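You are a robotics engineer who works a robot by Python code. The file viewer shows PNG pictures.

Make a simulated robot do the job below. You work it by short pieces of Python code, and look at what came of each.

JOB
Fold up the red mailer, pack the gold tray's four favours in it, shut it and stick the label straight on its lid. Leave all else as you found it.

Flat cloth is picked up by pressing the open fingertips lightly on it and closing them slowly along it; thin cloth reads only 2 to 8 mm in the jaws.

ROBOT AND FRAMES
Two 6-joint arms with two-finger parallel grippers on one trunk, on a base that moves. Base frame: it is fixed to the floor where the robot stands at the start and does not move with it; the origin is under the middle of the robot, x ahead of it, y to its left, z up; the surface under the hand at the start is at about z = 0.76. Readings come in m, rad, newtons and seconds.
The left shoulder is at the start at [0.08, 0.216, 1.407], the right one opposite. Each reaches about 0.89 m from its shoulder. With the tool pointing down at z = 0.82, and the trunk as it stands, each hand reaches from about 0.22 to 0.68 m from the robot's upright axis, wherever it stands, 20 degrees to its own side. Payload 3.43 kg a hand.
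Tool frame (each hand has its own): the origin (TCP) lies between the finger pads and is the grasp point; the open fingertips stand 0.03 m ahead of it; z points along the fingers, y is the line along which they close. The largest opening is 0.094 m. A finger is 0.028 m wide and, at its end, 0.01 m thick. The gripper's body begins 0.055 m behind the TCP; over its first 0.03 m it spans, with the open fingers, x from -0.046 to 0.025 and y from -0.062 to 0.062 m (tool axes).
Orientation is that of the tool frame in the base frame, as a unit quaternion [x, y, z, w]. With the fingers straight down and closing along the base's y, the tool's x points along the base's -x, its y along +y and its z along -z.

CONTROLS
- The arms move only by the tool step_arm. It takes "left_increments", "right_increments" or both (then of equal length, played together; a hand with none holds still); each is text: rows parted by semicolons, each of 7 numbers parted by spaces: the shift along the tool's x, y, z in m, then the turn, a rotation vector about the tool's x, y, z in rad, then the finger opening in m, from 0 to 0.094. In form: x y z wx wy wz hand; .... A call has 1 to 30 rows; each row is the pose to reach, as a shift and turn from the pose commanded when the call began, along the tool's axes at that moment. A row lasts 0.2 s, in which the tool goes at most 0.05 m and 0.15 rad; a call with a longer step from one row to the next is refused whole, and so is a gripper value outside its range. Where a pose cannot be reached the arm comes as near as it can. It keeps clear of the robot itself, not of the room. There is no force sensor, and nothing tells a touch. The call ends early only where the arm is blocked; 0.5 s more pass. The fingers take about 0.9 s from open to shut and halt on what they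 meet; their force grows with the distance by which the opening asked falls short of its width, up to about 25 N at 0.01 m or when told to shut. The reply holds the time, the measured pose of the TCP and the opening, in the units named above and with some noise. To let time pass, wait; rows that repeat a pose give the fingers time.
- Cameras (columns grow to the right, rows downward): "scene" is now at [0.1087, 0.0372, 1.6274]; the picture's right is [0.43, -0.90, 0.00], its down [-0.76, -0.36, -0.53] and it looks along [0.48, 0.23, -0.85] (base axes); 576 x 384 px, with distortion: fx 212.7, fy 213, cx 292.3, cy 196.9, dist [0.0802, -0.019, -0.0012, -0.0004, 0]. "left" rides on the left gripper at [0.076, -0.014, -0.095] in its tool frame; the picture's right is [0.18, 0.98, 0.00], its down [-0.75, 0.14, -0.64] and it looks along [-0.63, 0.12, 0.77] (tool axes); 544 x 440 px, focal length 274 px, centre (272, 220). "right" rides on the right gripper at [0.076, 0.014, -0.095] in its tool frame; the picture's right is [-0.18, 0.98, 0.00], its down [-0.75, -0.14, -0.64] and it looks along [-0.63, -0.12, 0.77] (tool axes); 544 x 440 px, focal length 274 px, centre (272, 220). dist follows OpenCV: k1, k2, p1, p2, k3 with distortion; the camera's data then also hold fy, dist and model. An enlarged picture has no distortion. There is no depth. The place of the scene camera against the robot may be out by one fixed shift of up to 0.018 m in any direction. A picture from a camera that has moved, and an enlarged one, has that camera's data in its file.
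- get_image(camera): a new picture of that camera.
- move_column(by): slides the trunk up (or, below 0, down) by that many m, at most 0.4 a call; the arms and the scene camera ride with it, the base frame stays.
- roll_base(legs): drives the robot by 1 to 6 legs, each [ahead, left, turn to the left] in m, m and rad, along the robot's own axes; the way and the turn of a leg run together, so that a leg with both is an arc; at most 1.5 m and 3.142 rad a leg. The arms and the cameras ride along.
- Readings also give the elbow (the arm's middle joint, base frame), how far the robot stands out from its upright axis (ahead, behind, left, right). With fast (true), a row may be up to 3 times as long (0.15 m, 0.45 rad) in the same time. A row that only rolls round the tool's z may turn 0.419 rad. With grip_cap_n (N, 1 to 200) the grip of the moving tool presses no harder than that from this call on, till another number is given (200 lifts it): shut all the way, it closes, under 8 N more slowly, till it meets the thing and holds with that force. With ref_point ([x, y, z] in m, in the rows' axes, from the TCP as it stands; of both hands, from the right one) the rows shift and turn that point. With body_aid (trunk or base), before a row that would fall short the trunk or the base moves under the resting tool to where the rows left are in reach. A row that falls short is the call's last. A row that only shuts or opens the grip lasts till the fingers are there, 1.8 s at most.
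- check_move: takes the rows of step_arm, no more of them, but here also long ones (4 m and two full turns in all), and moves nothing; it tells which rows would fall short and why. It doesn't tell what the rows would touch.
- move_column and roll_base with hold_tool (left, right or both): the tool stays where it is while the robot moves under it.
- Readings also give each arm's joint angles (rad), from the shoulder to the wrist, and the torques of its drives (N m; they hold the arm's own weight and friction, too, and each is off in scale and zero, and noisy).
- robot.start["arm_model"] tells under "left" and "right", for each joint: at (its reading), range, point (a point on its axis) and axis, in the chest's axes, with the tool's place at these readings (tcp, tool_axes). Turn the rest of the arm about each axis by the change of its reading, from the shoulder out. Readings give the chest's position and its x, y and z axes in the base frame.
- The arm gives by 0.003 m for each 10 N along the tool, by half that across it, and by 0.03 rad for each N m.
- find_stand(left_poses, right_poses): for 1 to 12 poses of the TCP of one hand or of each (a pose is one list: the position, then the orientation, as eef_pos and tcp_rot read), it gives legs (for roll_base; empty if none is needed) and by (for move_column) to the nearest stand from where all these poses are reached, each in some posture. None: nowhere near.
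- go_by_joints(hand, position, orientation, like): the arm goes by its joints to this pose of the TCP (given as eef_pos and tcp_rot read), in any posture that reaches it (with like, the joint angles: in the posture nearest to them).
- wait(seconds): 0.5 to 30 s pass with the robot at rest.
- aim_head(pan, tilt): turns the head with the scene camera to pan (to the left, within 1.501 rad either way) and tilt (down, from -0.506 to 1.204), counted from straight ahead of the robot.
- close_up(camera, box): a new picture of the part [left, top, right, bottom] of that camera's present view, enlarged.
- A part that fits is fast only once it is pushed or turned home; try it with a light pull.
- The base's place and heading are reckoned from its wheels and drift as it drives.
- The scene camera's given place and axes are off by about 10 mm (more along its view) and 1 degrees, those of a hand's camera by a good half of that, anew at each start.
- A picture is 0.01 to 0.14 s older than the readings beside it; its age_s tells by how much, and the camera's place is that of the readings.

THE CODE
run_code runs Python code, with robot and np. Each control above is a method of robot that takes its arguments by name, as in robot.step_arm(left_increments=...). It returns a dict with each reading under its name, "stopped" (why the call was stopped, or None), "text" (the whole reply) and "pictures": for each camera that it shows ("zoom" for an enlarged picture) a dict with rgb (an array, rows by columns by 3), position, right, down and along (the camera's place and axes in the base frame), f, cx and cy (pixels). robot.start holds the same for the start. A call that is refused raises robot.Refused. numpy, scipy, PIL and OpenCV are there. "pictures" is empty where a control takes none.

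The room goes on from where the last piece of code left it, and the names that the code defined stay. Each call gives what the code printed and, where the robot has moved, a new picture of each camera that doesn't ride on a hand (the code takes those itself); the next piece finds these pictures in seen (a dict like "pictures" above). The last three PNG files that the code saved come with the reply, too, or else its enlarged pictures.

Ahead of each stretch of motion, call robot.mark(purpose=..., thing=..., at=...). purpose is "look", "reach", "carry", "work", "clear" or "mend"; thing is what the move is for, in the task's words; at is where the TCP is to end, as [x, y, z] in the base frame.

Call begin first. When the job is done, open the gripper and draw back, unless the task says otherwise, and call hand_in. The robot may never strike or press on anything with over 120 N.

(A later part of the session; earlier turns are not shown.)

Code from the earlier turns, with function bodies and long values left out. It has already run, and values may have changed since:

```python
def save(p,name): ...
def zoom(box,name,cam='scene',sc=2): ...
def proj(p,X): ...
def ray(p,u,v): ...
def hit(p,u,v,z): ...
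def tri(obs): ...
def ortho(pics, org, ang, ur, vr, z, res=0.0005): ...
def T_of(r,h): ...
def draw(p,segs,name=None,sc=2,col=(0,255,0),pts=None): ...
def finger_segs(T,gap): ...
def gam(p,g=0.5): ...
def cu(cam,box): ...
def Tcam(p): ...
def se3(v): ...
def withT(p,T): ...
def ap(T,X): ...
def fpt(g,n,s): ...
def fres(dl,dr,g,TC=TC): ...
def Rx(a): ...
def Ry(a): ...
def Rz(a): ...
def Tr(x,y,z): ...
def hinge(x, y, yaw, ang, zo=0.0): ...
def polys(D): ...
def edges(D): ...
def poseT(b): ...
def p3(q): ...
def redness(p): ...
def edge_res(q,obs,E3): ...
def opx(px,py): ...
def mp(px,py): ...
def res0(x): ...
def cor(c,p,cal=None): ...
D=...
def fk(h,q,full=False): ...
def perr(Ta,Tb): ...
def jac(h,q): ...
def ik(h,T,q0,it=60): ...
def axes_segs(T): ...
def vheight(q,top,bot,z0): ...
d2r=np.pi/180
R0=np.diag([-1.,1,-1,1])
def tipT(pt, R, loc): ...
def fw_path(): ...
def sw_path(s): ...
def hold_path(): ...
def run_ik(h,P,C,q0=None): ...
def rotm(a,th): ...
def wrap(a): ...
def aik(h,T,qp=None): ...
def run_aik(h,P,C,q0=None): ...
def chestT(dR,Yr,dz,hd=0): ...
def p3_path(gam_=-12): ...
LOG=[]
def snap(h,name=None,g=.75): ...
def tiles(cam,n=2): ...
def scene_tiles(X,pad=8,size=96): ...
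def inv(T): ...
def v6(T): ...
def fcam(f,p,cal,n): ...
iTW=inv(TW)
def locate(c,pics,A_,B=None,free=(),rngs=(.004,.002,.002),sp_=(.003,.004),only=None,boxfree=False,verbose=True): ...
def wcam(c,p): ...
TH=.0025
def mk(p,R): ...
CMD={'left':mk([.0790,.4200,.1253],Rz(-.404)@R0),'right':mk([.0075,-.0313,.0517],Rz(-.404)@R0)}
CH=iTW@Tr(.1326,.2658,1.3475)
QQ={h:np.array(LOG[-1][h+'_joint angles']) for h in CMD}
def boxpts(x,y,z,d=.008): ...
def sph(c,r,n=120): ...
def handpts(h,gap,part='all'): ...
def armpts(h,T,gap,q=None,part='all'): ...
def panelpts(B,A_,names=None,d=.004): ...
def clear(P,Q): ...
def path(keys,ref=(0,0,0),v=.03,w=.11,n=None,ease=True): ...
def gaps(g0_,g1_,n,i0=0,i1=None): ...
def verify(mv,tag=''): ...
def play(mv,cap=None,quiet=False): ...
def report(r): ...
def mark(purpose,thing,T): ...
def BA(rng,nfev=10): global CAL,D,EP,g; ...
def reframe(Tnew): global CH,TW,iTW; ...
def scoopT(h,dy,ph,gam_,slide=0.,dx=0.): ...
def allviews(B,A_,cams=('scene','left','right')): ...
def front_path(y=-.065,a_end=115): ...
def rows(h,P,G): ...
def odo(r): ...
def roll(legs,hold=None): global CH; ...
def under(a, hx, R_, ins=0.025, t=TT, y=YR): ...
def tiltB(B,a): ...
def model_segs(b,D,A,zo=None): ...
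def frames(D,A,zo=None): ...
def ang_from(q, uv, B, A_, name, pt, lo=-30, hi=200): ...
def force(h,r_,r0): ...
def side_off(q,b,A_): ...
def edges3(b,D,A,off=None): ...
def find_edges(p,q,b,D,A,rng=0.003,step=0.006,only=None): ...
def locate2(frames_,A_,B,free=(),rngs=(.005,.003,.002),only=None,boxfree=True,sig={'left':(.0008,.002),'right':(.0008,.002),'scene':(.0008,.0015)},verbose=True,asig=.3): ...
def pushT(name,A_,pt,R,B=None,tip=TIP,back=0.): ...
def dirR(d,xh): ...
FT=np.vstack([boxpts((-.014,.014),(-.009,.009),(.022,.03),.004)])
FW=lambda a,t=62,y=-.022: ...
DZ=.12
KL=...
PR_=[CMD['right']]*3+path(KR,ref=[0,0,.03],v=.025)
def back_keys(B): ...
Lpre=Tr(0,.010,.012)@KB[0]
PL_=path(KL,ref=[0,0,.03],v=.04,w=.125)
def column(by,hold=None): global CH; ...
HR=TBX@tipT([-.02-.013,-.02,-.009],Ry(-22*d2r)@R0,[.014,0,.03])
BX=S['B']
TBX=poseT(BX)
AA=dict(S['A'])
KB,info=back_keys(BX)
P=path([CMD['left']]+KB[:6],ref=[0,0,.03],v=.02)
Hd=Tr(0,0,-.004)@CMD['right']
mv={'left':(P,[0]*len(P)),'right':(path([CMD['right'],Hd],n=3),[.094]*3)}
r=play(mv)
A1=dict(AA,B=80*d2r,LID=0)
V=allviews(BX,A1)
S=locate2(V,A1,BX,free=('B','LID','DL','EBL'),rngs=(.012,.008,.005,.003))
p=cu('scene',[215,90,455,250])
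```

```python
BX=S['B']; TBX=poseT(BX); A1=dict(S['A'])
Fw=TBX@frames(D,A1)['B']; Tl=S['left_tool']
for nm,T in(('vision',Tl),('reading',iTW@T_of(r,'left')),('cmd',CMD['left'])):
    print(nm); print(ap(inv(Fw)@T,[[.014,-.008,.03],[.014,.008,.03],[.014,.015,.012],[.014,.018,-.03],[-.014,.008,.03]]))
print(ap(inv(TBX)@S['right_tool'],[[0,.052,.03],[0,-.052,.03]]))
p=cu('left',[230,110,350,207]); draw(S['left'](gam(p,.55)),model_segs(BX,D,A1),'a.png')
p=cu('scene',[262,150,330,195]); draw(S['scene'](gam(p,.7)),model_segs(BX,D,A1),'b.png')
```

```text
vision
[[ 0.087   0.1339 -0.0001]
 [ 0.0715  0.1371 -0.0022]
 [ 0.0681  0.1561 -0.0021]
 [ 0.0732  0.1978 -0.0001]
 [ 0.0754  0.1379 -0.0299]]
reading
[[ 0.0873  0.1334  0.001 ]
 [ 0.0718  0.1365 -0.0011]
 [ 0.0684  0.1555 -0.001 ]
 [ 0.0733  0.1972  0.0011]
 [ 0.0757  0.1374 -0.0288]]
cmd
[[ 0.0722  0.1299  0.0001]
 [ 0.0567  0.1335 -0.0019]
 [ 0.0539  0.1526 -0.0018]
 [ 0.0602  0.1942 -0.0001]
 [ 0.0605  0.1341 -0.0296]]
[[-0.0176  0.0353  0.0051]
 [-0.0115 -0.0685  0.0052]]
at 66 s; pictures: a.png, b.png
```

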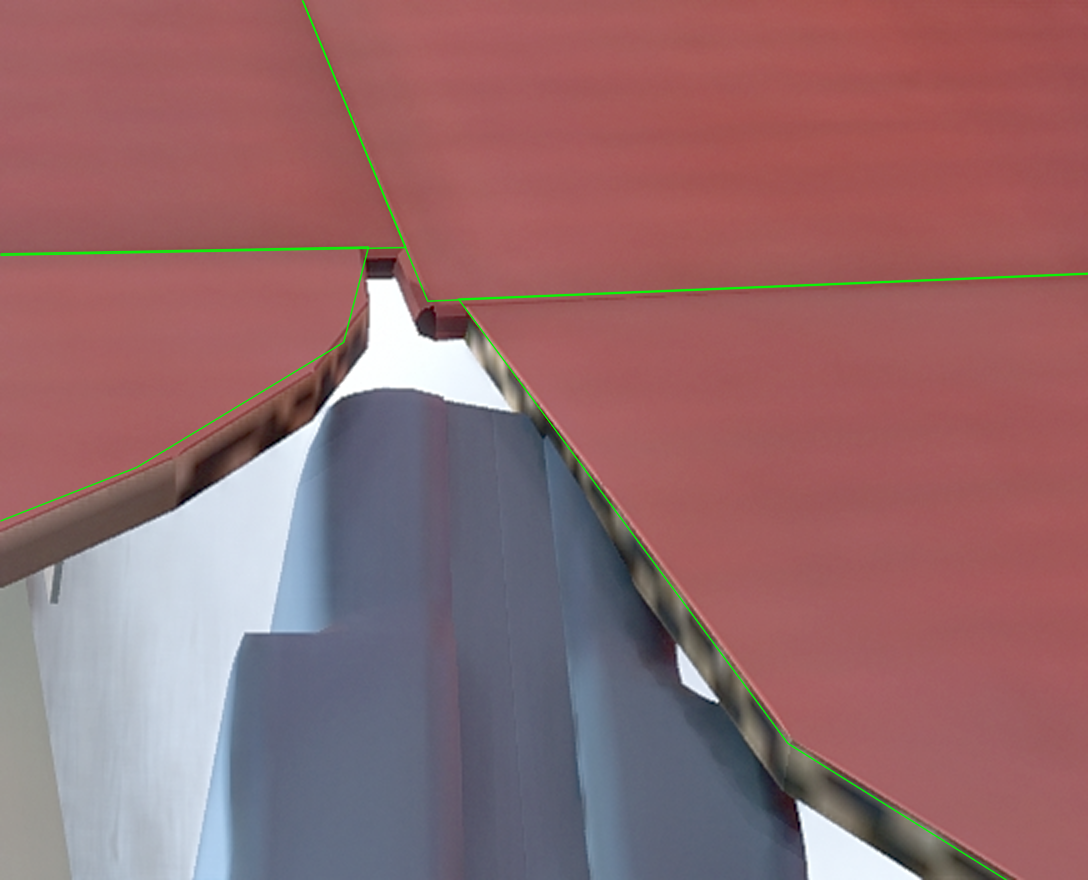

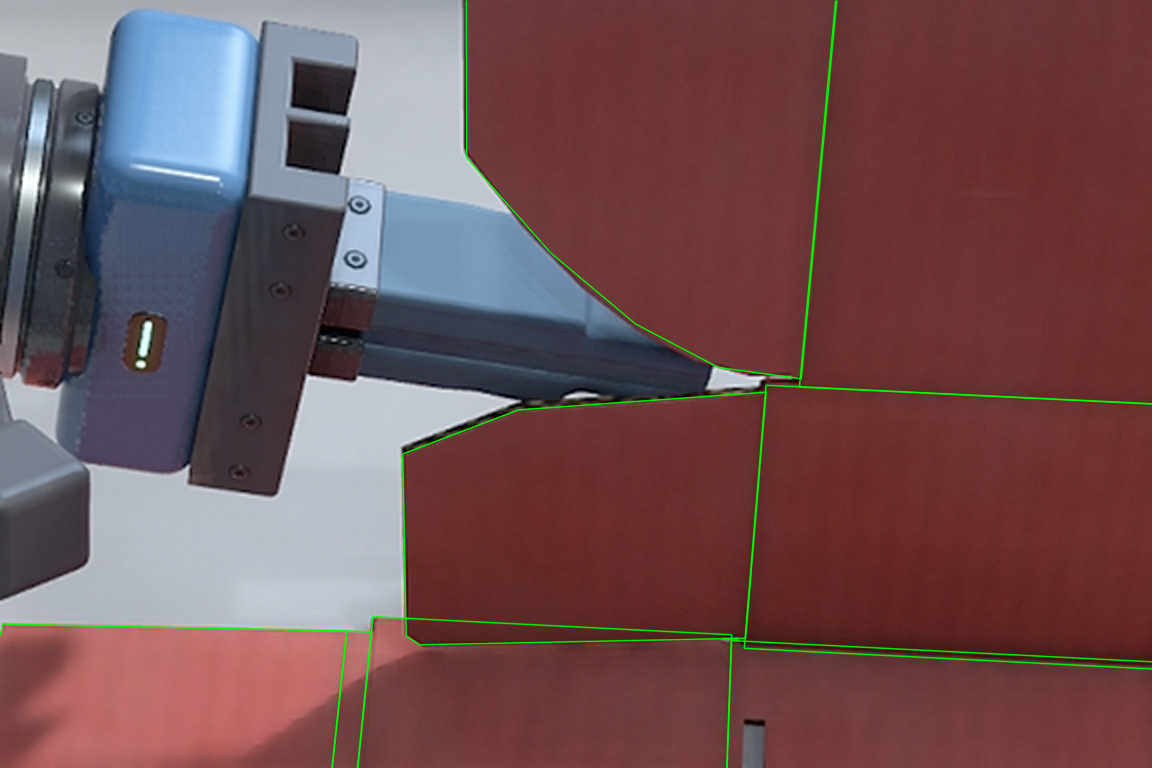

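```python
def bk(w,lc,rad,y,sl,yw,back=0.):
    A_={'B':w*d2r,'LID':lc*d2r}; d=[np.sin(yw*d2r),-np.cos(yw*d2r)*np.cos(sl*d2r),-np.sin(sl*d2r)*np.cos(yw*d2r)]; R=dirR(d,[-1,0,0])
    return (pushT('B',A_,(rad,y),R,BX,FT,back) if rad<D['h'] else pushT('LID',A_,(rad-D['h'],y),R,BX,FT,back)),A_
K1=mk(Tl[:3,3]+[.002,0,.008],CMD['left'])
KK=[bk(80,3,.108,.132,11,-8),bk(82,3,.108,.110,11,-10),bk(100,4,.102,.109,12,-10)]
P=path([CMD['left'],K1]+[k for k,a in KK],ref=[0,0,.03],v=.011)
mv={'left':(P,[0]*len(P))}; verify(mv)
for T,A_ in KK:
    pp=panelpts(BX,dict(A1,**A_,DL=5*d2r,EBL=0)); hb=armpts('left',T,0,part='b'); hf=armpts('left',T,0,part='f'); print({n:round(clear(hb,pp[n]),3) for n in('DL','EBL')},{n:round(clear(hf,pp[n]),3) for n in('DL','EBL')})
mark('mend','red mailer',P[-1]); r=play(mv)
A1.update(B=100*d2r,LID=4*d2r,DL=5*d2r,EBL=0)
V=allviews(BX,A1); S=locate2(V,A1,BX,free=('B','LID','DL','EBL'),rngs=(.012,.008,.005,.003))
draw(S['left'](gam(snap('left'),.7)),model_segs(S['B'],D,S['A']),'a.png')
p=cu('scene',[215,90,455,250]); draw(S['scene'](gam(p,.8)),model_segs(S['B'],D,S['A']),'b.png')
```

```text
left rows 12 step [0.0119 0.0941] margin 0.19 j4 row5 dq 0.1 zmin 0.0417
 arm-arm 0.117 row 11
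{'DL': 0.015, 'EBL': 0.024} {'DL': 0.003, 'EBL': 0.017}
{'DL': 0.007, 'EBL': 0.014} {'DL': 0.003, 'EBL': 0.016}
{'DL': 0.022, 'EBL': 0.012} {'DL': 0.003, 'EBL': 0.016}
t 69.0 trunk [-0.559, 0.281]
  left cmd [0.0324 0.125  0.1097] err mm [ 0.6 -1.2  1. ] rot [-0.005  0.     0.003] gap 0.0002 tq [-0.29, 13.22, 0.29, 6.95, 1.58, -0.4, -0.01]
  right cmd [-0.0732 -0.0262  0.0201] err mm [-0.6 -2.  11.6] rot [ 0.    -0.006 -0.013] gap 0.0929 tq [-1.0, 3.86, 0.62, -1.5, 0.78, -0.11, -0.08]
n [983, 186, 18] med 0.49 B [-0.0499 -0.009   0.      0.0115] B 100.3(0.0) LID 3.0(0.1) DL 10.5(0.1) EBL 0.7(0.1) noise 0.0025
at 69 s; pictures: scene, a.png, b.png
```

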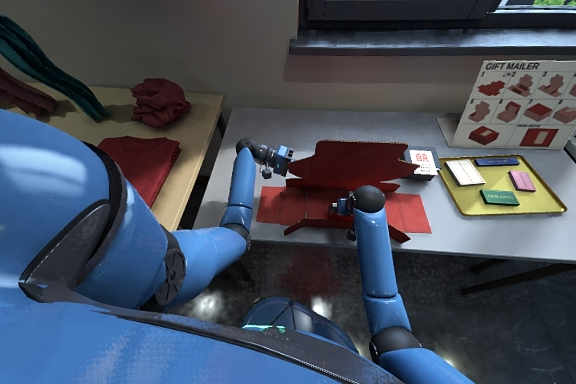

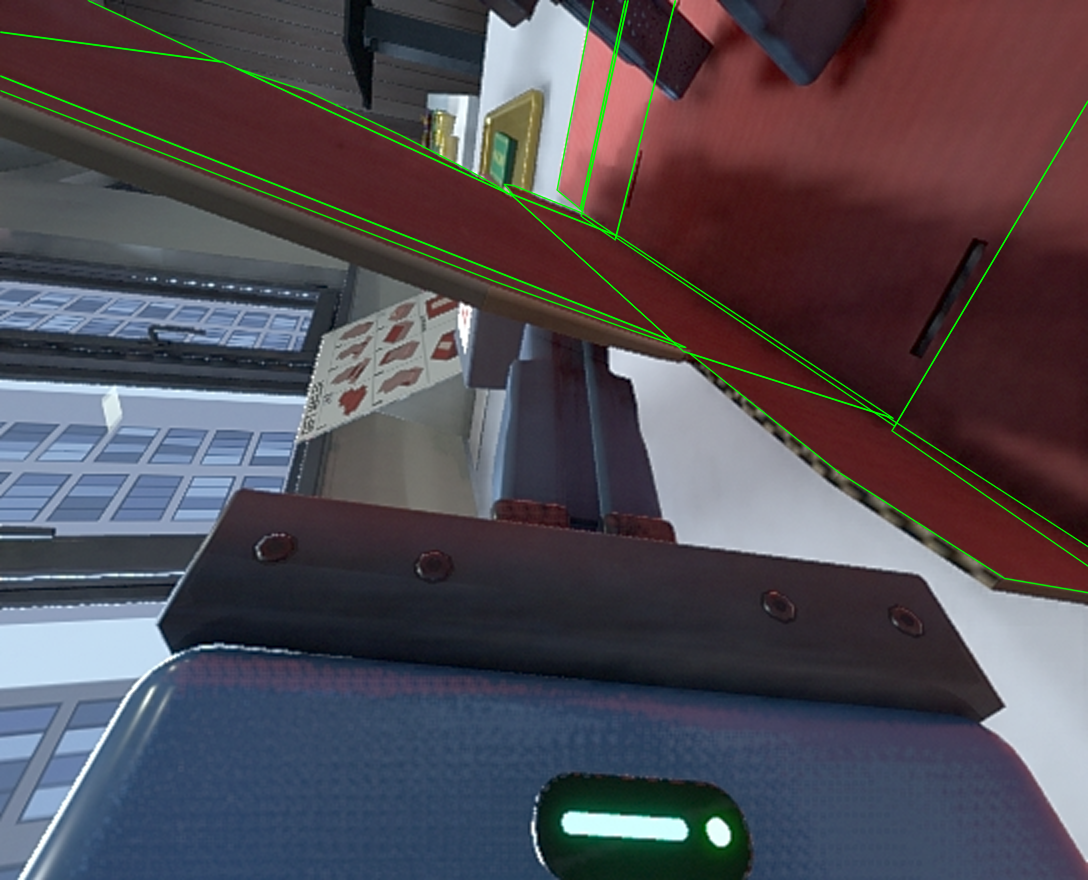

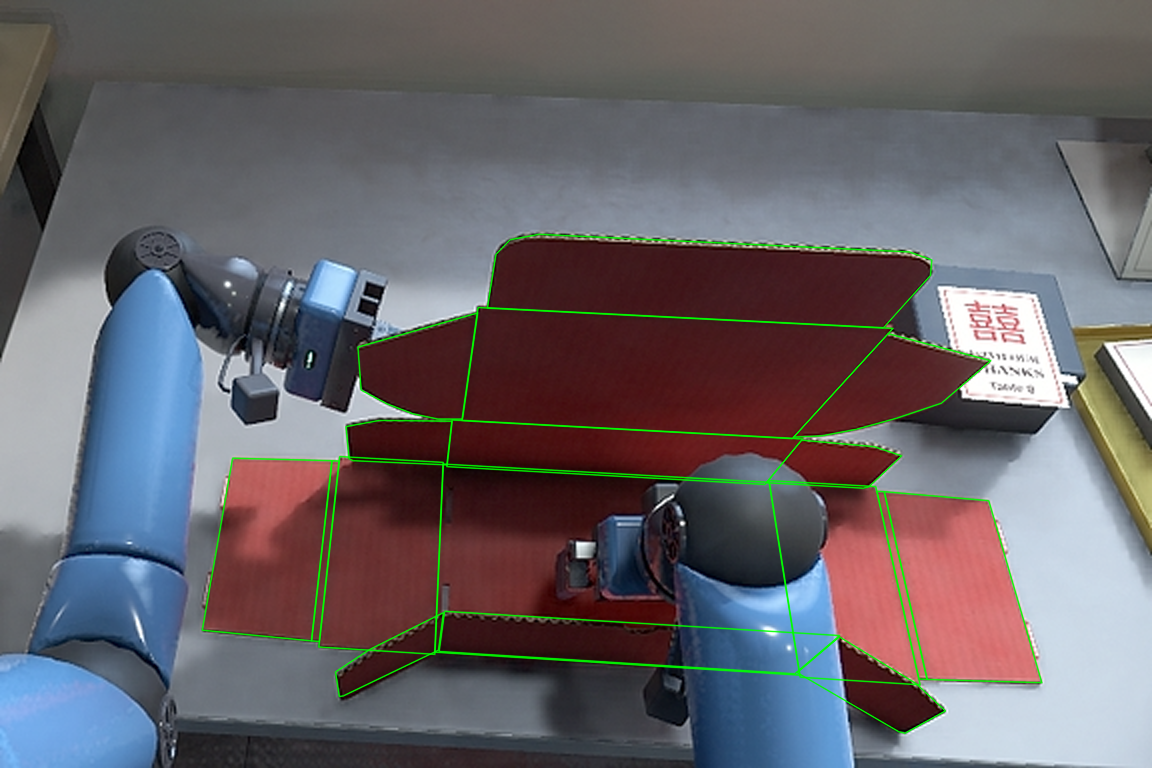

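```python
BX=S['B']; TBX=poseT(BX); A1=dict(S['A'])
Hp=armpts('right',iTW@T_of(r,'right'),.094,QQ['right']); Hb=ap(inv(TBX),Hp)
def lid_on_holder(w):
    c=np.array([D['a']+D['h']*np.cos(w*d2r),D['h']*np.sin(w*d2r)-TH/2]); d=Hb[:,[0,2]]-c; m=(np.hypot(*d.T)<.235)&(d[:,1]>0)
    return min(0,np.degrees(np.arctan2(d[m,1],d[m,0]).min())-1-w)
print([(w,round(lid_on_holder(w),1)) for w in(110,120,128,135,143,151)])
KK=[bk(w,lid_on_holder(w),rad,y,sl,yw) for w,rad,y,sl,yw in((108,.079,.108,15,-10),(118,.068,.107,20,-9),(127,.066,.107,25,-8),(136,.064,.107,28,-7),(144,.063,.107,31,-6),(152,.062,.107,33,-5))]
for T,A_ in KK:
    pp=panelpts(BX,dict(A1,**A_)); hb=armpts('left',T,0,part='b'); hf=armpts('left',T,0,part='f'); print({n:round(clear(hb,pp[n]),3) for n in('DL','EBL','LID','EFL')},{n:round(clear(hf,pp[n]),3) for n in('DL','EBL','LID')})
P=path([CMD['left']]+[k for k,a in KK[:4]],ref=[0,0,.03],v=.011)
mv={'left':(P,[0]*len(P))}; verify(mv)
mark('work','red mailer',P[-1]); r=play(mv)
A1.update(KK[3][1])
V=allviews(BX,A1); S=locate2(V,A1,BX,free=('B','LID','DL','EBL'),rngs=(.012,.008,.005,.003))
draw(S['left'](gam(snap('left'),.7)),model_segs(S['B'],D,S['A']),'a.png')
p=cu('scene',[215,90,455,250]); draw(S['scene'](gam(p,.8)),model_segs(S['B'],D,S['A']),'b.png')
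```

```text
[(110, 0), (120, np.float64(-1.7)), (128, np.float64(-12.9)), (135, np.float64(-22.6)), (143, np.float64(-34.8)), (151, np.float64(-49.0))]
{'DL': 0.032, 'EBL': 0.003, 'LID': 0.063, 'EFL': 0.139} {'DL': 0.006, 'EBL': 0.004, 'LID': 0.003}
{'DL': 0.026, 'EBL': 0.002, 'LID': 0.064, 'EFL': 0.126} {'DL': 0.012, 'EBL': 0.004, 'LID': 0.008}
{'DL': 0.019, 'EBL': 0.005, 'LID': 0.06, 'EFL': 0.116} {'DL': 0.014, 'EBL': 0.004, 'LID': 0.011}
{'DL': 0.015, 'EBL': 0.007, 'LID': 0.056, 'EFL': 0.106} {'DL': 0.016, 'EBL': 0.004, 'LID': 0.013}
{'DL': 0.008, 'EBL': 0.012, 'LID': 0.05, 'EFL': 0.097} {'DL': 0.017, 'EBL': 0.005, 'LID': 0.015}
{'DL': 0.008, 'EBL': 0.015, 'LID': 0.042, 'EFL': 0.088} {'DL': 0.018, 'EBL': 0.006, 'LID': 0.016}
 left rows 8 step [0.0079 0.0704] margin 0.20 j4 row0 dq 0.07 zmin 0.0414
 arm-arm 0.080 row 7
t 71.2 trunk [-0.559, 0.281]
  left cmd [0.0026 0.1184 0.065 ] err mm [-0.5 -0.   6.5] rot [-0.01  -0.002  0.005] gap 0.0002 tq [-1.22, 7.11, 0.19, 4.84, -0.52, -0.91, -0.01]
  right cmd [-0.0732 -0.0262  0.0201] err mm [-0.7 -2.1 11.6] rot [-0.001 -0.01  -0.013] gap 0.0929 tq [-1.74, 2.95, 0.19, -0.8, 1.01, -0.45, -0.16]
n [614, 97, 10] med 0.69 B [-0.0495 -0.0106  0.      0.0115] B 133.0(0.1) LID -15.8(0.2) DL 3.7(0.3) EBL 3.5(0.2) noise 0.0032
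at 71 s; pictures: scene, a.png, b.png
```

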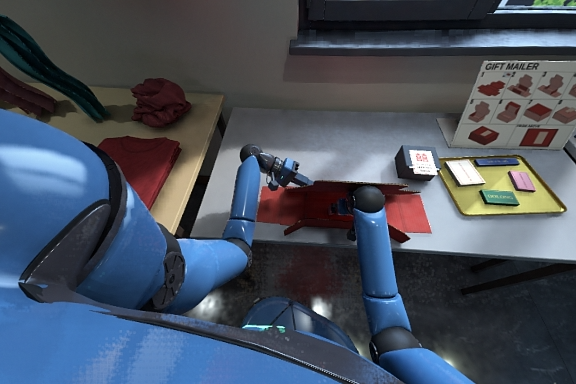

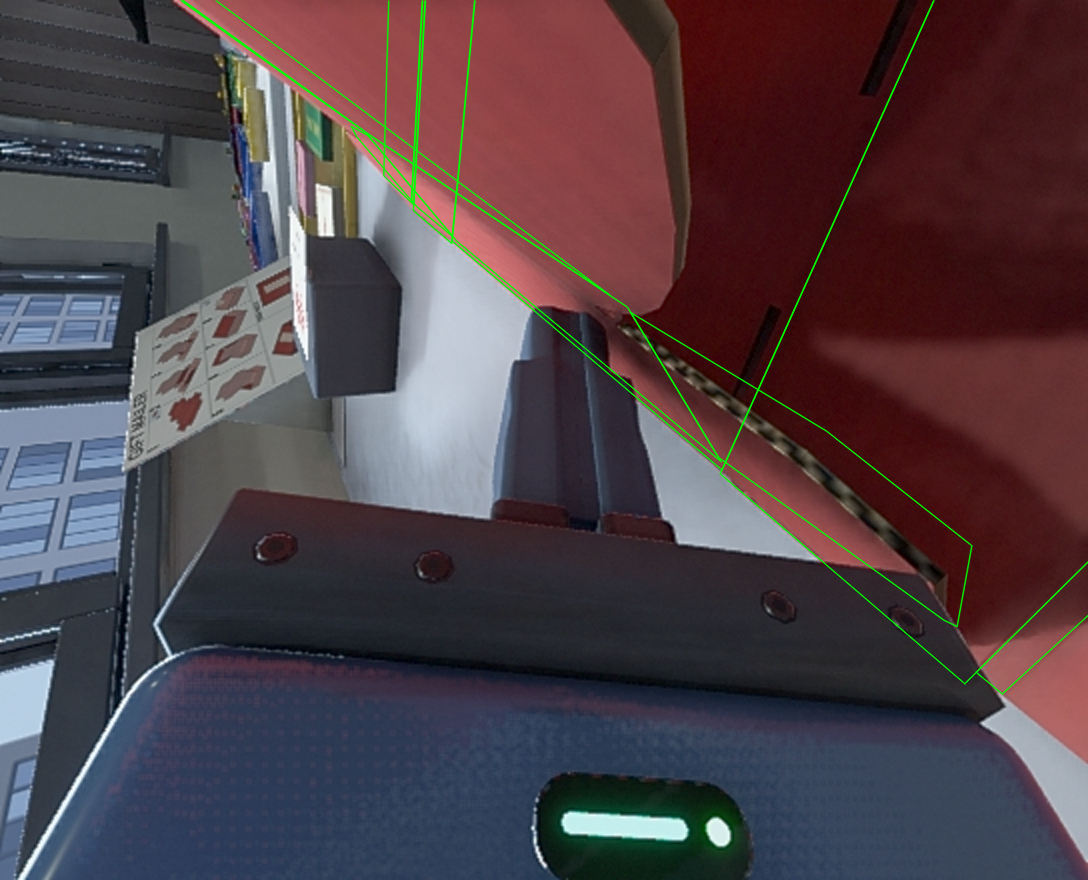

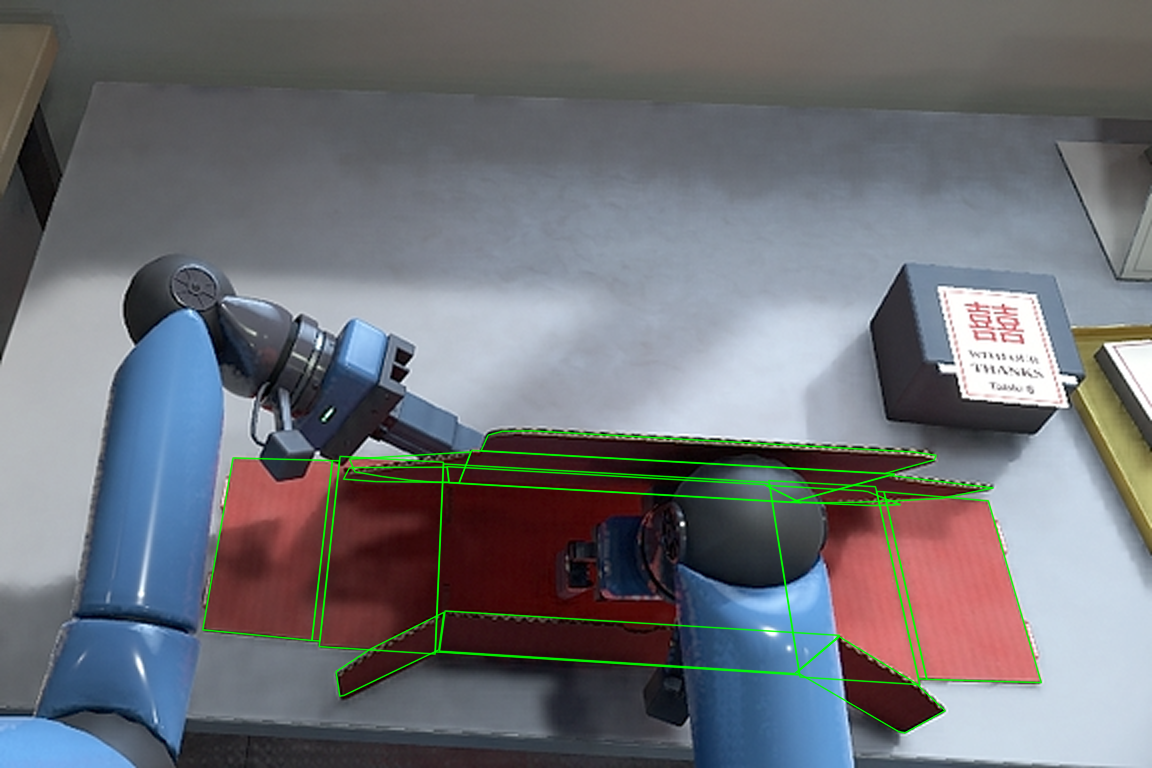

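```python
P=path([CMD['left']]+[k for k,a in KK[4:]],ref=[0,0,.03],v=.008); P+=[P[-1]]*5
mark('work','red mailer',P[-1]); r=play({'left':(P,[0]*len(P))})
A1=dict(S['A'],B=146*d2r,LID=-36*d2r,DL=10*d2r,EBL=0)
V=allviews(BX,A1); S=locate2(V,A1,BX,free=('B','LID','DL','EBL','EBR'),rngs=(.012,.008,.005,.003))
draw(S['left'](gam(snap('left'),.7)),model_segs(S['B'],D,S['A']),'a.png')
p=cu('scene',[215,120,455,280]); draw(S['scene'](gam(p,.8)),model_segs(S['B'],D,S['A']),'b.png')
draw(S['right'](gam(snap('right'),.5)),model_segs(S['B'],D,S['A']),'c.png')
```

```text
t 73.0 trunk [-0.559, 0.281]
  left cmd [-0.0086  0.1172  0.0527] err mm [ 1.2 -0.9  9.9] rot [-0.019 -0.004  0.007] gap 0.0002 tq [-0.68, 1.65, 0.08, 1.02, -2.62, -1.81, -0.14]
  right cmd [-0.0732 -0.0262  0.0201] err mm [-1.  -2.1 11.6] rot [-0.    -0.02  -0.013] gap 0.0929 tq [-1.23, 2.99, 0.5, -1.26, 0.95, -0.57, -0.17]
n [608, 77, 8] med 0.73 B [-0.0496 -0.01    0.      0.0128] B 144.1(0.1) LID -33.0(0.2) DL 10.2(0.2) EBL 4.2(0.4) EBR -14.8(0.4) noise 0.0022
at 73 s; pictures: scene, a.png, b.png, c.png
```

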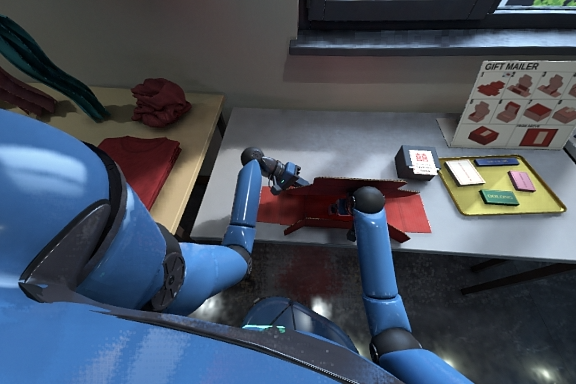

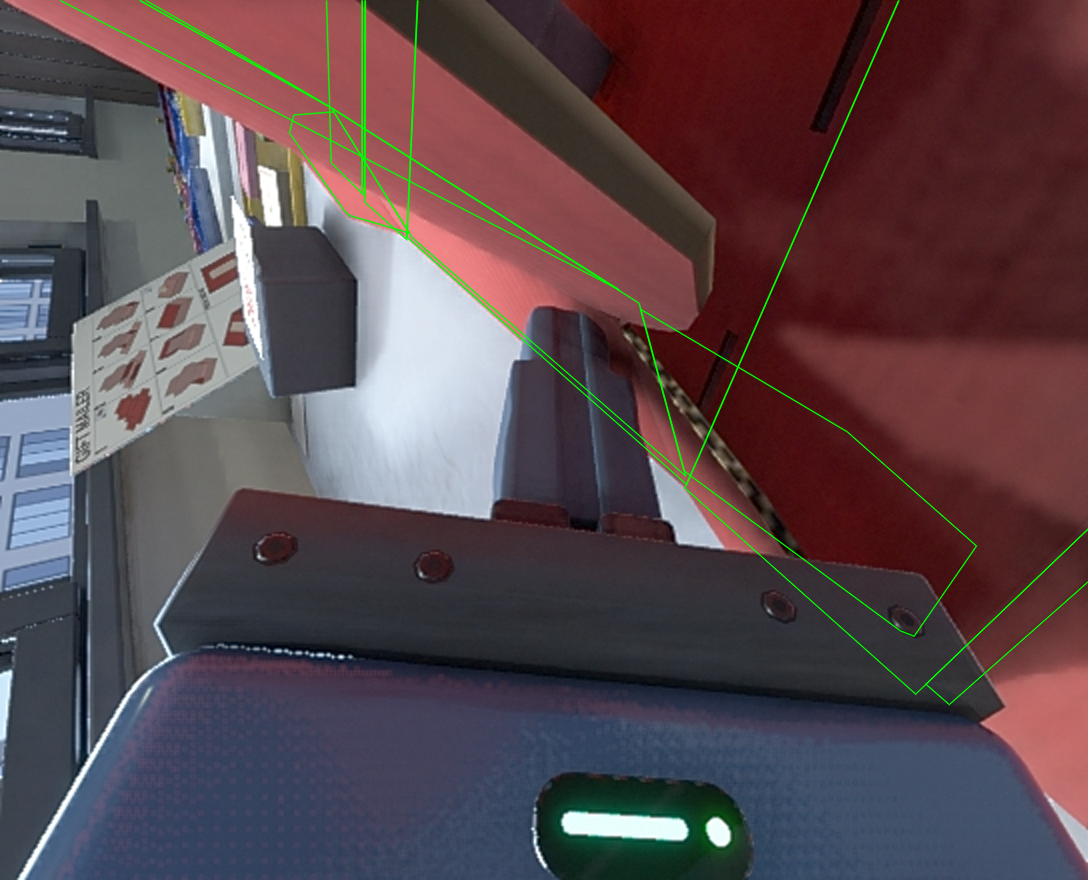

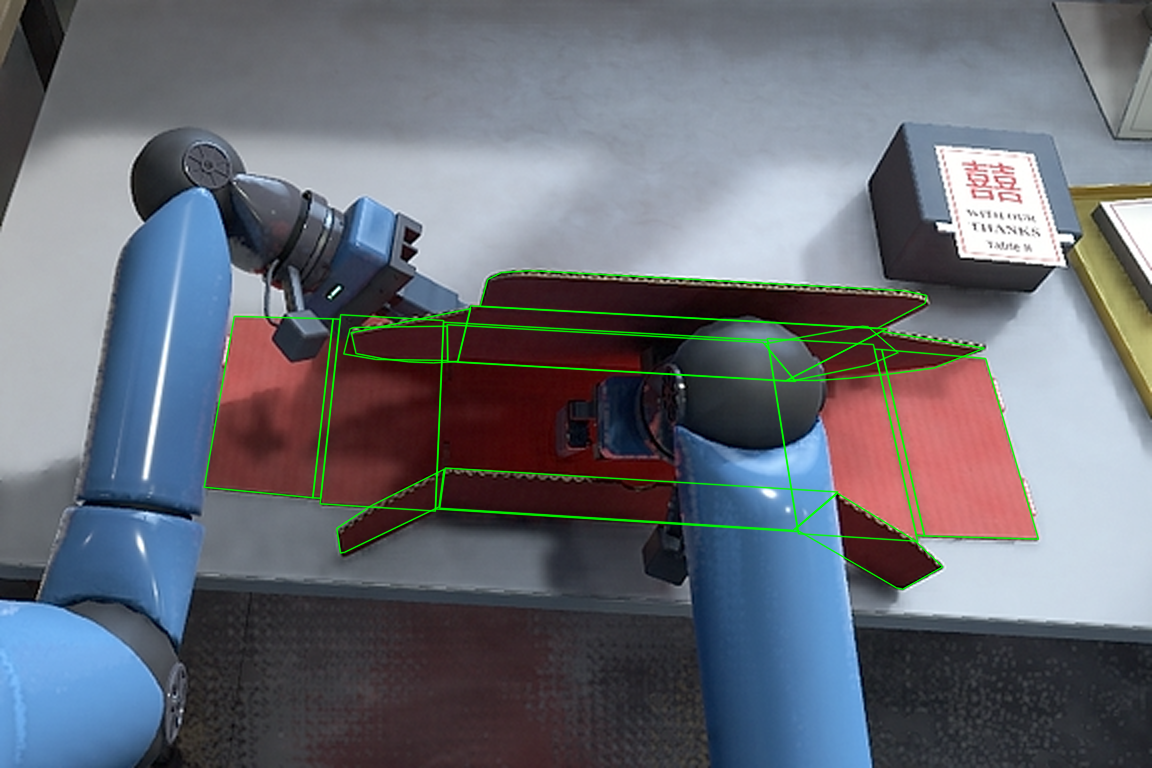

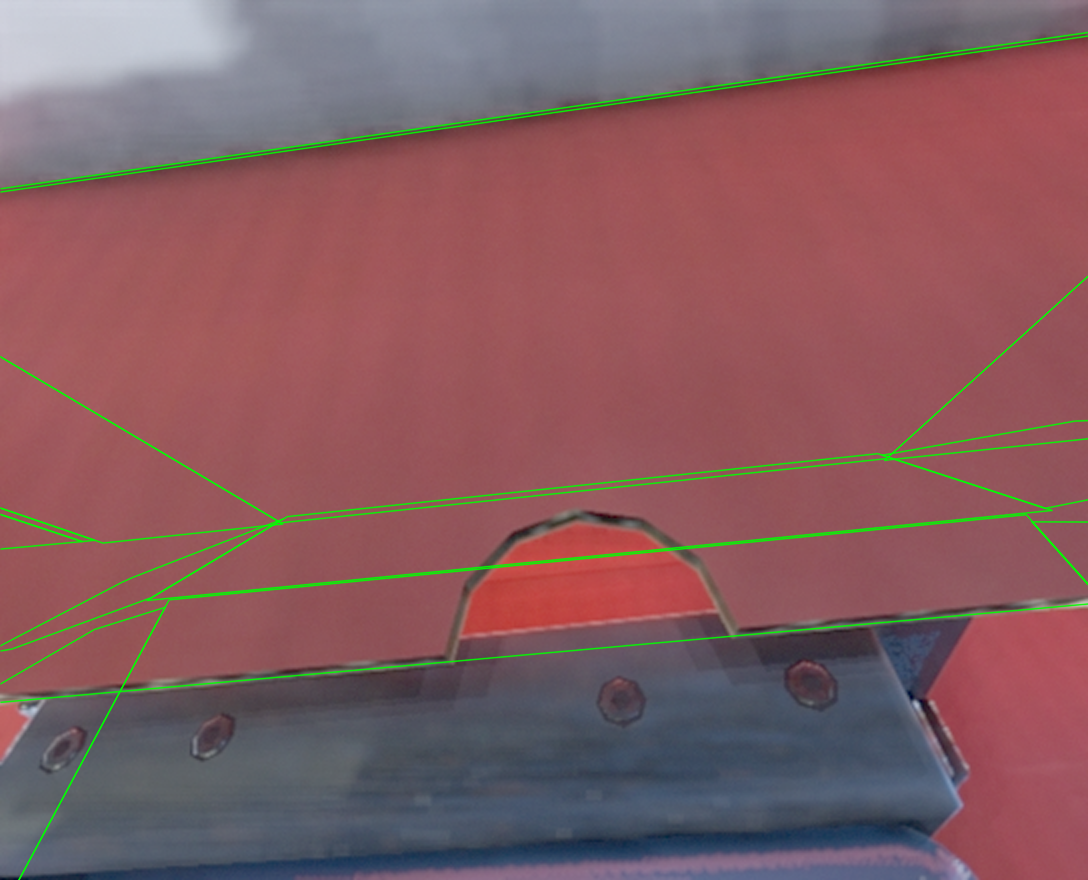

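```python
KK=[bk(134,-25,.064,.108,30,-7),bk(112,-17,.062,.112,25,-8),bk(90,-17,.055,.135,22,-7),bk(72,-17,.046,.168,24,-2),bk(60,-17,.044,.182,26,0,.004)]
for T,A_ in KK:
    pp=panelpts(BX,dict(A1,**A_)); hb=armpts('left',T,0,part='b'); hf=armpts('left',T,0,part='f'); print({n:round(clear(hb,pp[n]),3) for n in('DL','EBL','LID')},{n:round(clear(hf,pp[n]),3) for n in('DL','EBL','LID')},hb[:,2].min().round(3))
P=path([CMD['left']]+[k for k,a in KK],ref=[0,0,.03],v=.014)
mv={'left':(P,[0]*len(P))}; verify(mv)
mark('clear','red mailer',P[-1]); r=play(mv)
A1=dict(A1,B=69*d2r,LID=-18*d2r,DL=10*d2r,EBL=-8*d2r,EBR=-8*d2r)
V=allviews(BX,A1); S=locate2(V,A1,BX,free=('B','LID','DL','EBL','EBR'),rngs=(.015,.012,.008,.005,.003))
draw(S['left'](gam(snap('left'),.7)),model_segs(S['B'],D,S['A']),'a.png')
p=cu('scene',[215,90,455,250]); draw(S['scene'](gam(p,.8)),model_segs(S['B'],D,S['A']),'b.png')
```

```text
{'DL': 0.011, 'EBL': 0.01, 'LID': 0.052} {'DL': 0.016, 'EBL': 0.005, 'LID': 0.013} 0.052
{'DL': 0.025, 'EBL': 0.004, 'LID': 0.05} {'DL': 0.012, 'EBL': 0.004, 'LID': 0.01} 0.053
{'DL': 0.016, 'EBL': 0.017, 'LID': 0.073} {'DL': 0.016, 'EBL': 0.001, 'LID': 0.021} 0.039
{'DL': 0.045, 'EBL': 0.041, 'LID': 0.105} {'DL': 0.046, 'EBL': 0.001, 'LID': 0.055} 0.025
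{'DL': 0.055, 'EBL': 0.052, 'LID': 0.118} {'DL': 0.055, 'EBL': 0.001, 'LID': 0.068} 0.019
 left rows 13 step [0.0135 0.0447] margin 0.20 j4 row2 dq 0.07 zmin 0.0155
 arm-arm 0.073 row 0
t 76.8 trunk [-0.559, 0.281]
  left cmd [0.0707 0.1996 0.0376] err mm [ 0.6 -0.5 -0.2] rot [ 0.001 -0.     0.002] gap 0.0002 tq [0.47, 15.02, 0.09, 7.25, 1.08, -0.09, -0.05]
  right cmd [-0.0732 -0.0262  0.0201] err mm [-0.6 -1.9 11.6] rot [-0.001 -0.008 -0.011] gap 0.093 tq [-0.89, 3.01, 0.43, -1.91, 0.86, -0.23, -0.18]
n [734, 202, 23] med 0.3 B [-0.0472 -0.0088  0.      0.0109] B 63.8(0.1) LID -11.0(0.1) DL 9.9(0.1) EBL 2.3(0.1) EBR -1.6(0.1) noise 0.0011
at 77 s; pictures: scene, a.png, b.png
```

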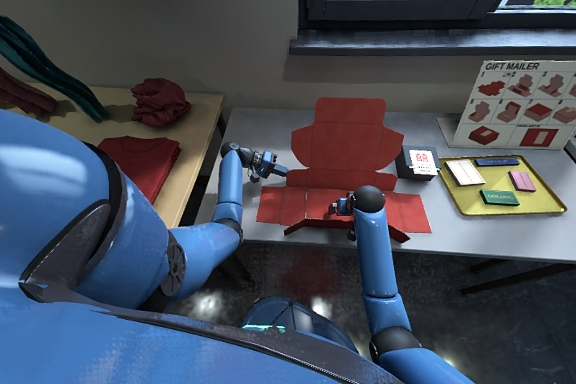

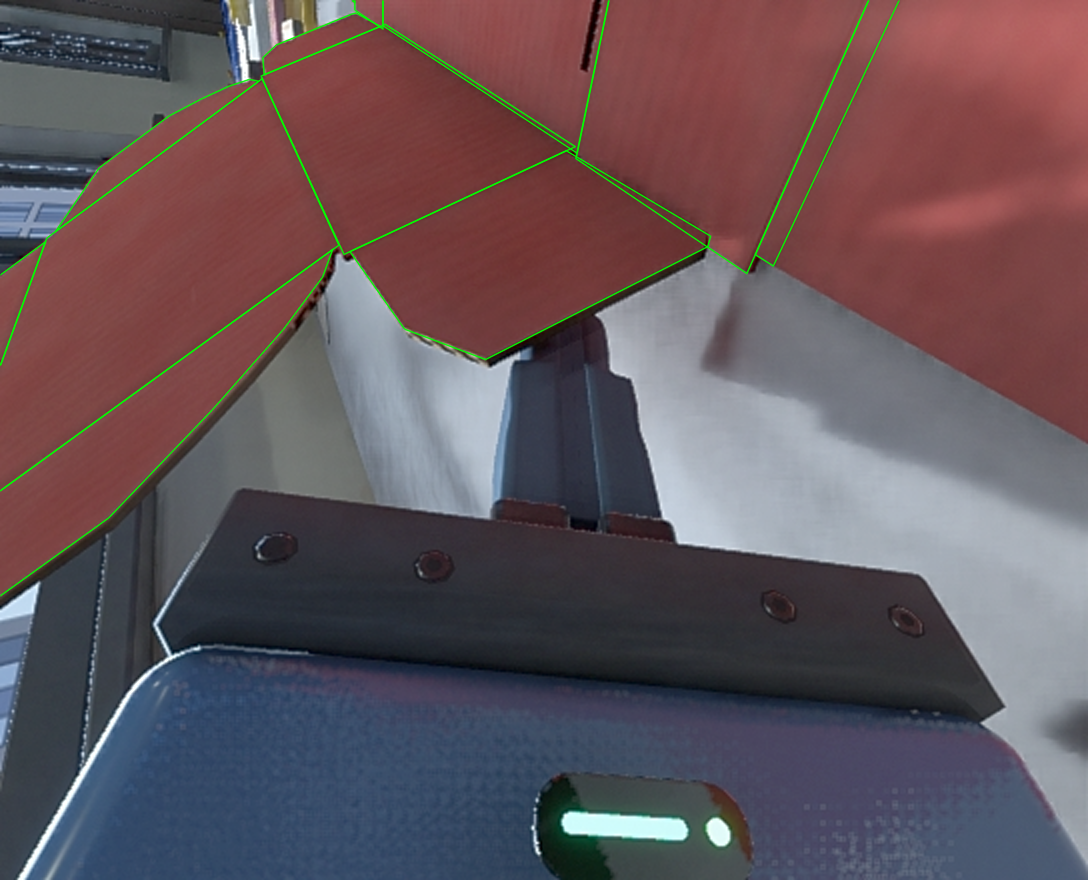

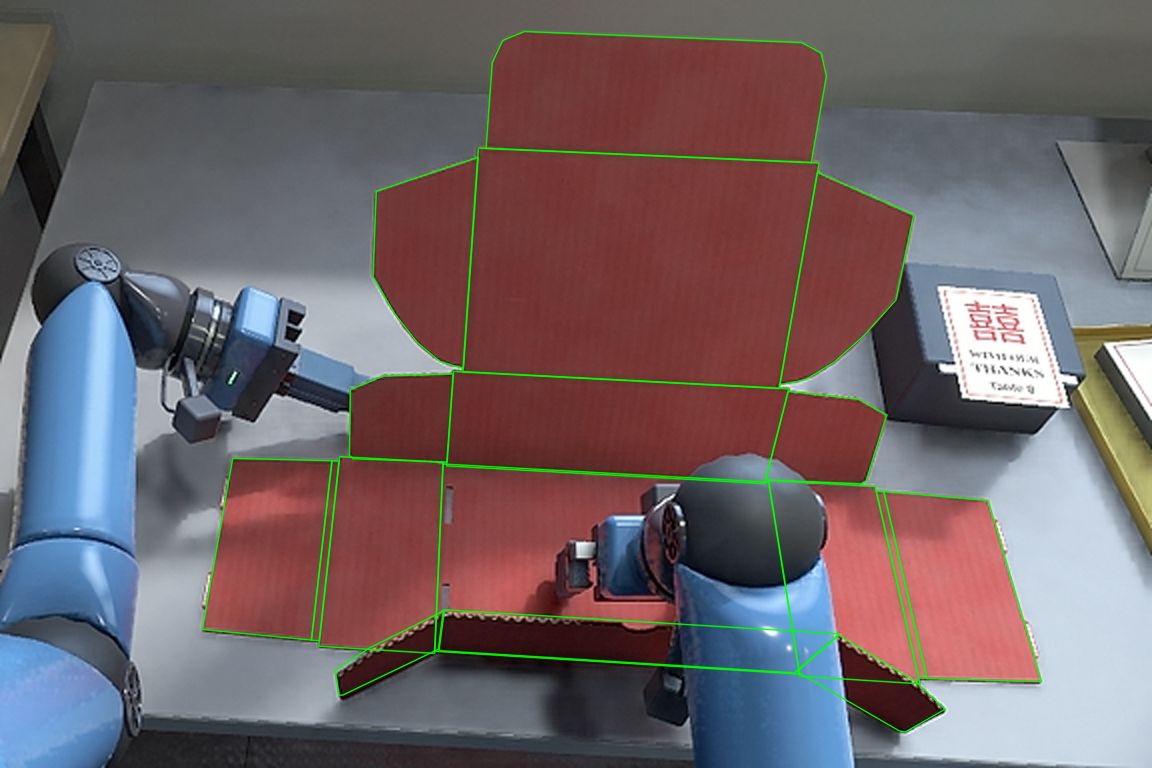

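```python
BX=S['B']; TBX=poseT(BX); AA=dict(S['A'],EBL=0)
def ear_key(name,e,d,w=.056,u=.042,back=0.,A_=None,xh=(-1,0,0)):
    sg=np.sign(polys(D)[name][0][1]); A2=dict(AA if A_ is None else A_); A2[name]=e*d2r
    return pushT(name,A2,(w,sg*u),dirR(d,xh),BX,FT,back),A2
KE=[ear_key('EBL',e,d,A_=dict(AA,B=w*d2r)) for e,d,w in((15,(0,-.88,-.47),65),(40,(.05,-.84,-.54),66),(70,(.12,-.78,-.62),66),(100,(.2,-.72,-.66),64),(130,(.3,-.66,-.69),61),(156,(.36,-.62,-.7),57))]
Hp=armpts('right',iTW@T_of(LOG[-1],'right'),.094,QQ['right'])
def audit(h,KK,names,other=None,gap=0,C=None):
    Q,M=run_aik(h,[k for k,a in KK],CH if C is None else C,QQ[h])
    for (T,A_),q_,m_ in zip(KK,Q,M):
        pp=panelpts(BX,A_,names); hb=armpts(h,T,gap,q_ if C is None else None,part='b'); hf=armpts(h,T,gap,part='f')
        cb={n:clear(hb,pp[n]) for n in pp}; cf={n:clear(hf,pp[n]) for n in pp}
        print('m%.2f'%m_.min(),'body',{n:round(v,3) for n,v in cb.items() if v<.02},'fing',{n:round(v,3) for n,v in cf.items() if v<.012},'z%.3f'%min(hb[:,2].min(),hf[:,2].min()),'' if other is None else 'arms %.3f'%clear(other,np.vstack([hb,hf])))
audit('left',KE,None,Hp)
print([round(clear(Hp,panelpts(BX,a,['EBL'])['EBL']),3) for k,a in KE])
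```

```text
m0.22 body {} fing {'EBL': 0.001} z0.025 arms 0.166
m0.22 body {} fing {'EBL': 0.002} z0.035 arms 0.148
m0.27 body {} fing {'EBL': 0.002} z0.043 arms 0.122
m0.36 body {} fing {'EBL': 0.001} z0.045 arms 0.091
m0.50 body {} fing {'EBL': 0.001} z0.040 arms 0.070
m0.59 body {} fing {'EBL': 0.002} z0.034 arms 0.065
[0.124, 0.123, 0.11, 0.073, 0.056, 0.067]
at 77 s; pictures: none, as the robot has not moved
```

```python
P=path([CMD['left']]+[k for k,a in KE],ref=[0,0,.03],v=.018); P+=[P[-1]]*3
mv={'left':(P,[0]*len(P))}; verify(mv)
mark('work','red mailer',P[-1]); r=play(mv)
A1=KE[-1][1]
V=allviews(BX,A1); S=locate2(V,A1,BX,free=('B','LID','EBL'),rngs=(.012,.008,.005,.003))
draw(S['left'](gam(snap('left'),.7)),model_segs(S['B'],D,S['A']),'a.png')
p=cu('scene',[250,140,370,220]); draw(S['scene'](gam(p,.7)),model_segs(S['B'],D,S['A']),'b.png')
```

```text
left rows 16 step [0.016  0.0598] margin 0.21 j4 row2 dq 0.11 zmin 0.0203
 arm-arm 0.067 row 12
t 80.0 trunk [-0.559, 0.281]
  left cmd [0.0128 0.0812 0.0654] err mm [ 1.2 -0.6  0.8] rot [-0.004 -0.003 -0.004] gap 0.0002 tq [0.2, 9.33, 0.11, 7.87, 0.69, 0.71, -0.03]
  right cmd [-0.0732 -0.0262  0.0201] err mm [-0.6 -1.9 11.6] rot [-0.    -0.007 -0.013] gap 0.093 tq [-1.28, 2.49, 0.4, -1.27, 0.81, -0.31, -0.15]
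n [605, 200, 16] med 0.32 B [-0.0473 -0.0105  0.      0.0111] B 52.5(0.2) LID -11.9(0.2) EBL 154.5(0.9) noise 0.001
at 80 s; pictures: scene, a.png, b.png
```

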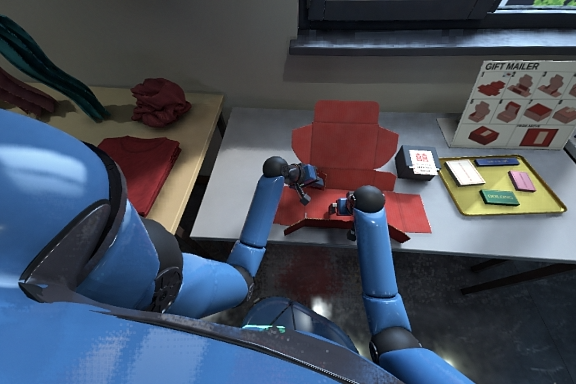

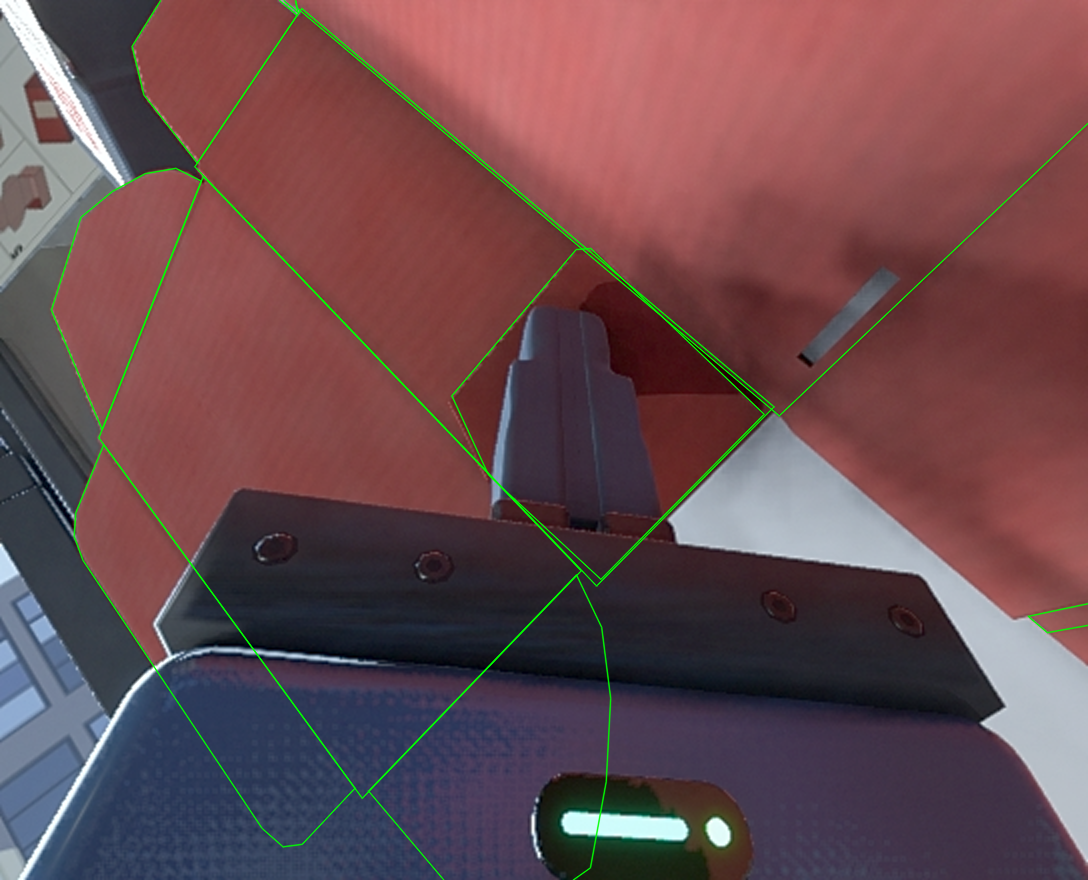

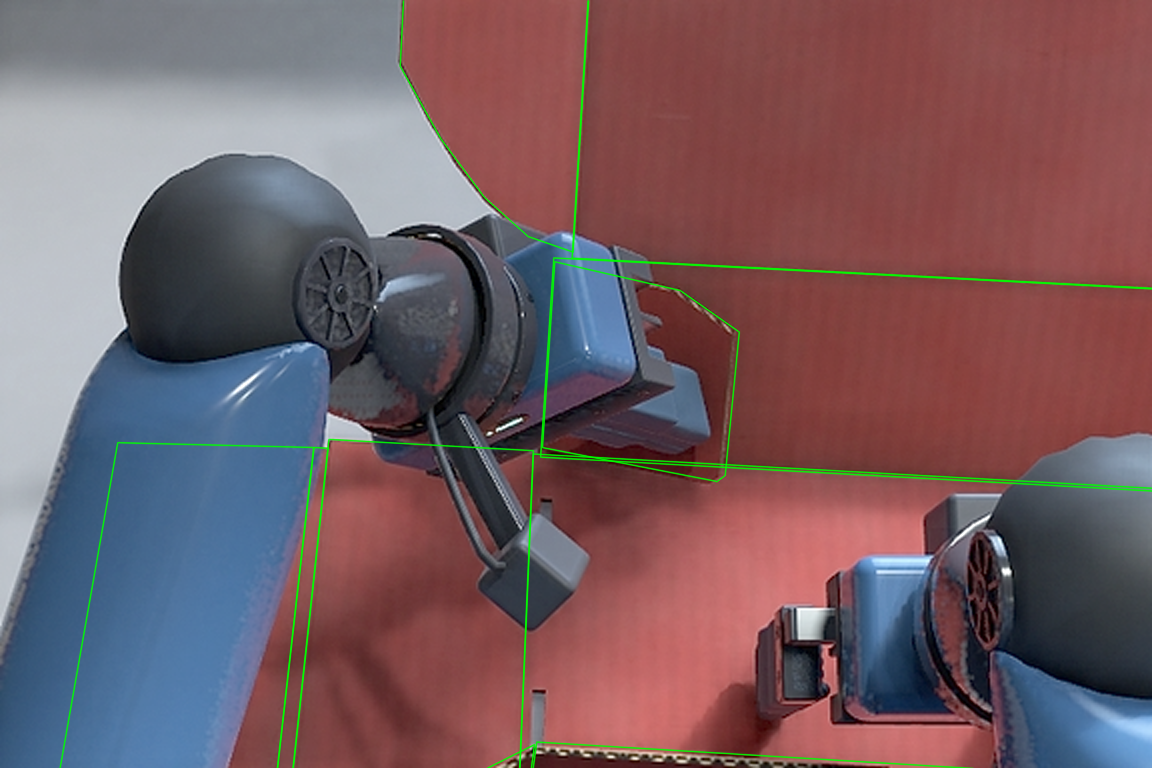

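```python
KR_=[ear_key('EBL',e,d,u=u,back=bk_,A_=dict(AA,B=w*d2r))[0] for e,d,w,u,bk_ in((128,(.3,-.66,-.69),58,.042,0),(100,(.25,-.68,-.69),62,.044,.001),(72,(.25,-.62,-.74),63,.052,.008))]
P=path([CMD['left']]+KR_,ref=[0,0,.03],v=.02)
mv={'left':(P,[0]*len(P))}; verify(mv)
mark('clear','red mailer',P[-1]); r=play(mv)
A1=dict(AA,B=61*d2r,EBL=78*d2r)
V=allviews(BX,A1); S=locate2(V,A1,BX,free=('B','LID','EBL'),rngs=(.012,.008,.005,.003))
draw(S['left'](gam(snap('left'),.7)),model_segs(S['B'],D,S['A']),'a.png')
p=cu('scene',[250,140,370,220]); draw(S['scene'](gam(p,.7)),model_segs(S['B'],D,S['A']),'b.png')
```

```text
left rows 7 step [0.0169 0.0369] margin 0.28 j4 row6 dq 0.06 zmin 0.0373
 arm-arm 0.075 row 1
t 81.9 trunk [-0.559, 0.281]
  left cmd [0.0159 0.1705 0.0857] err mm [ 0.   0.  -0.2] rot [-0.004 -0.004 -0.002] gap 0.0002 tq [0.34, 11.34, 0.06, 6.98, 0.57, 0.39, 0.0]
  right cmd [-0.0732 -0.0262  0.0201] err mm [-0.5 -1.9 11.6] rot [ 0.002 -0.006 -0.011] gap 0.093 tq [-1.22, 3.08, 0.65, -1.85, 0.74, -0.28, -0.11]
n [801, 275, 21] med 0.36 B [-0.0482 -0.01    0.      0.0108] B 50.3(0.1) LID -11.8(0.1) EBL 77.5(0.1) noise 0.0017
at 82 s; pictures: scene, a.png, b.png
```

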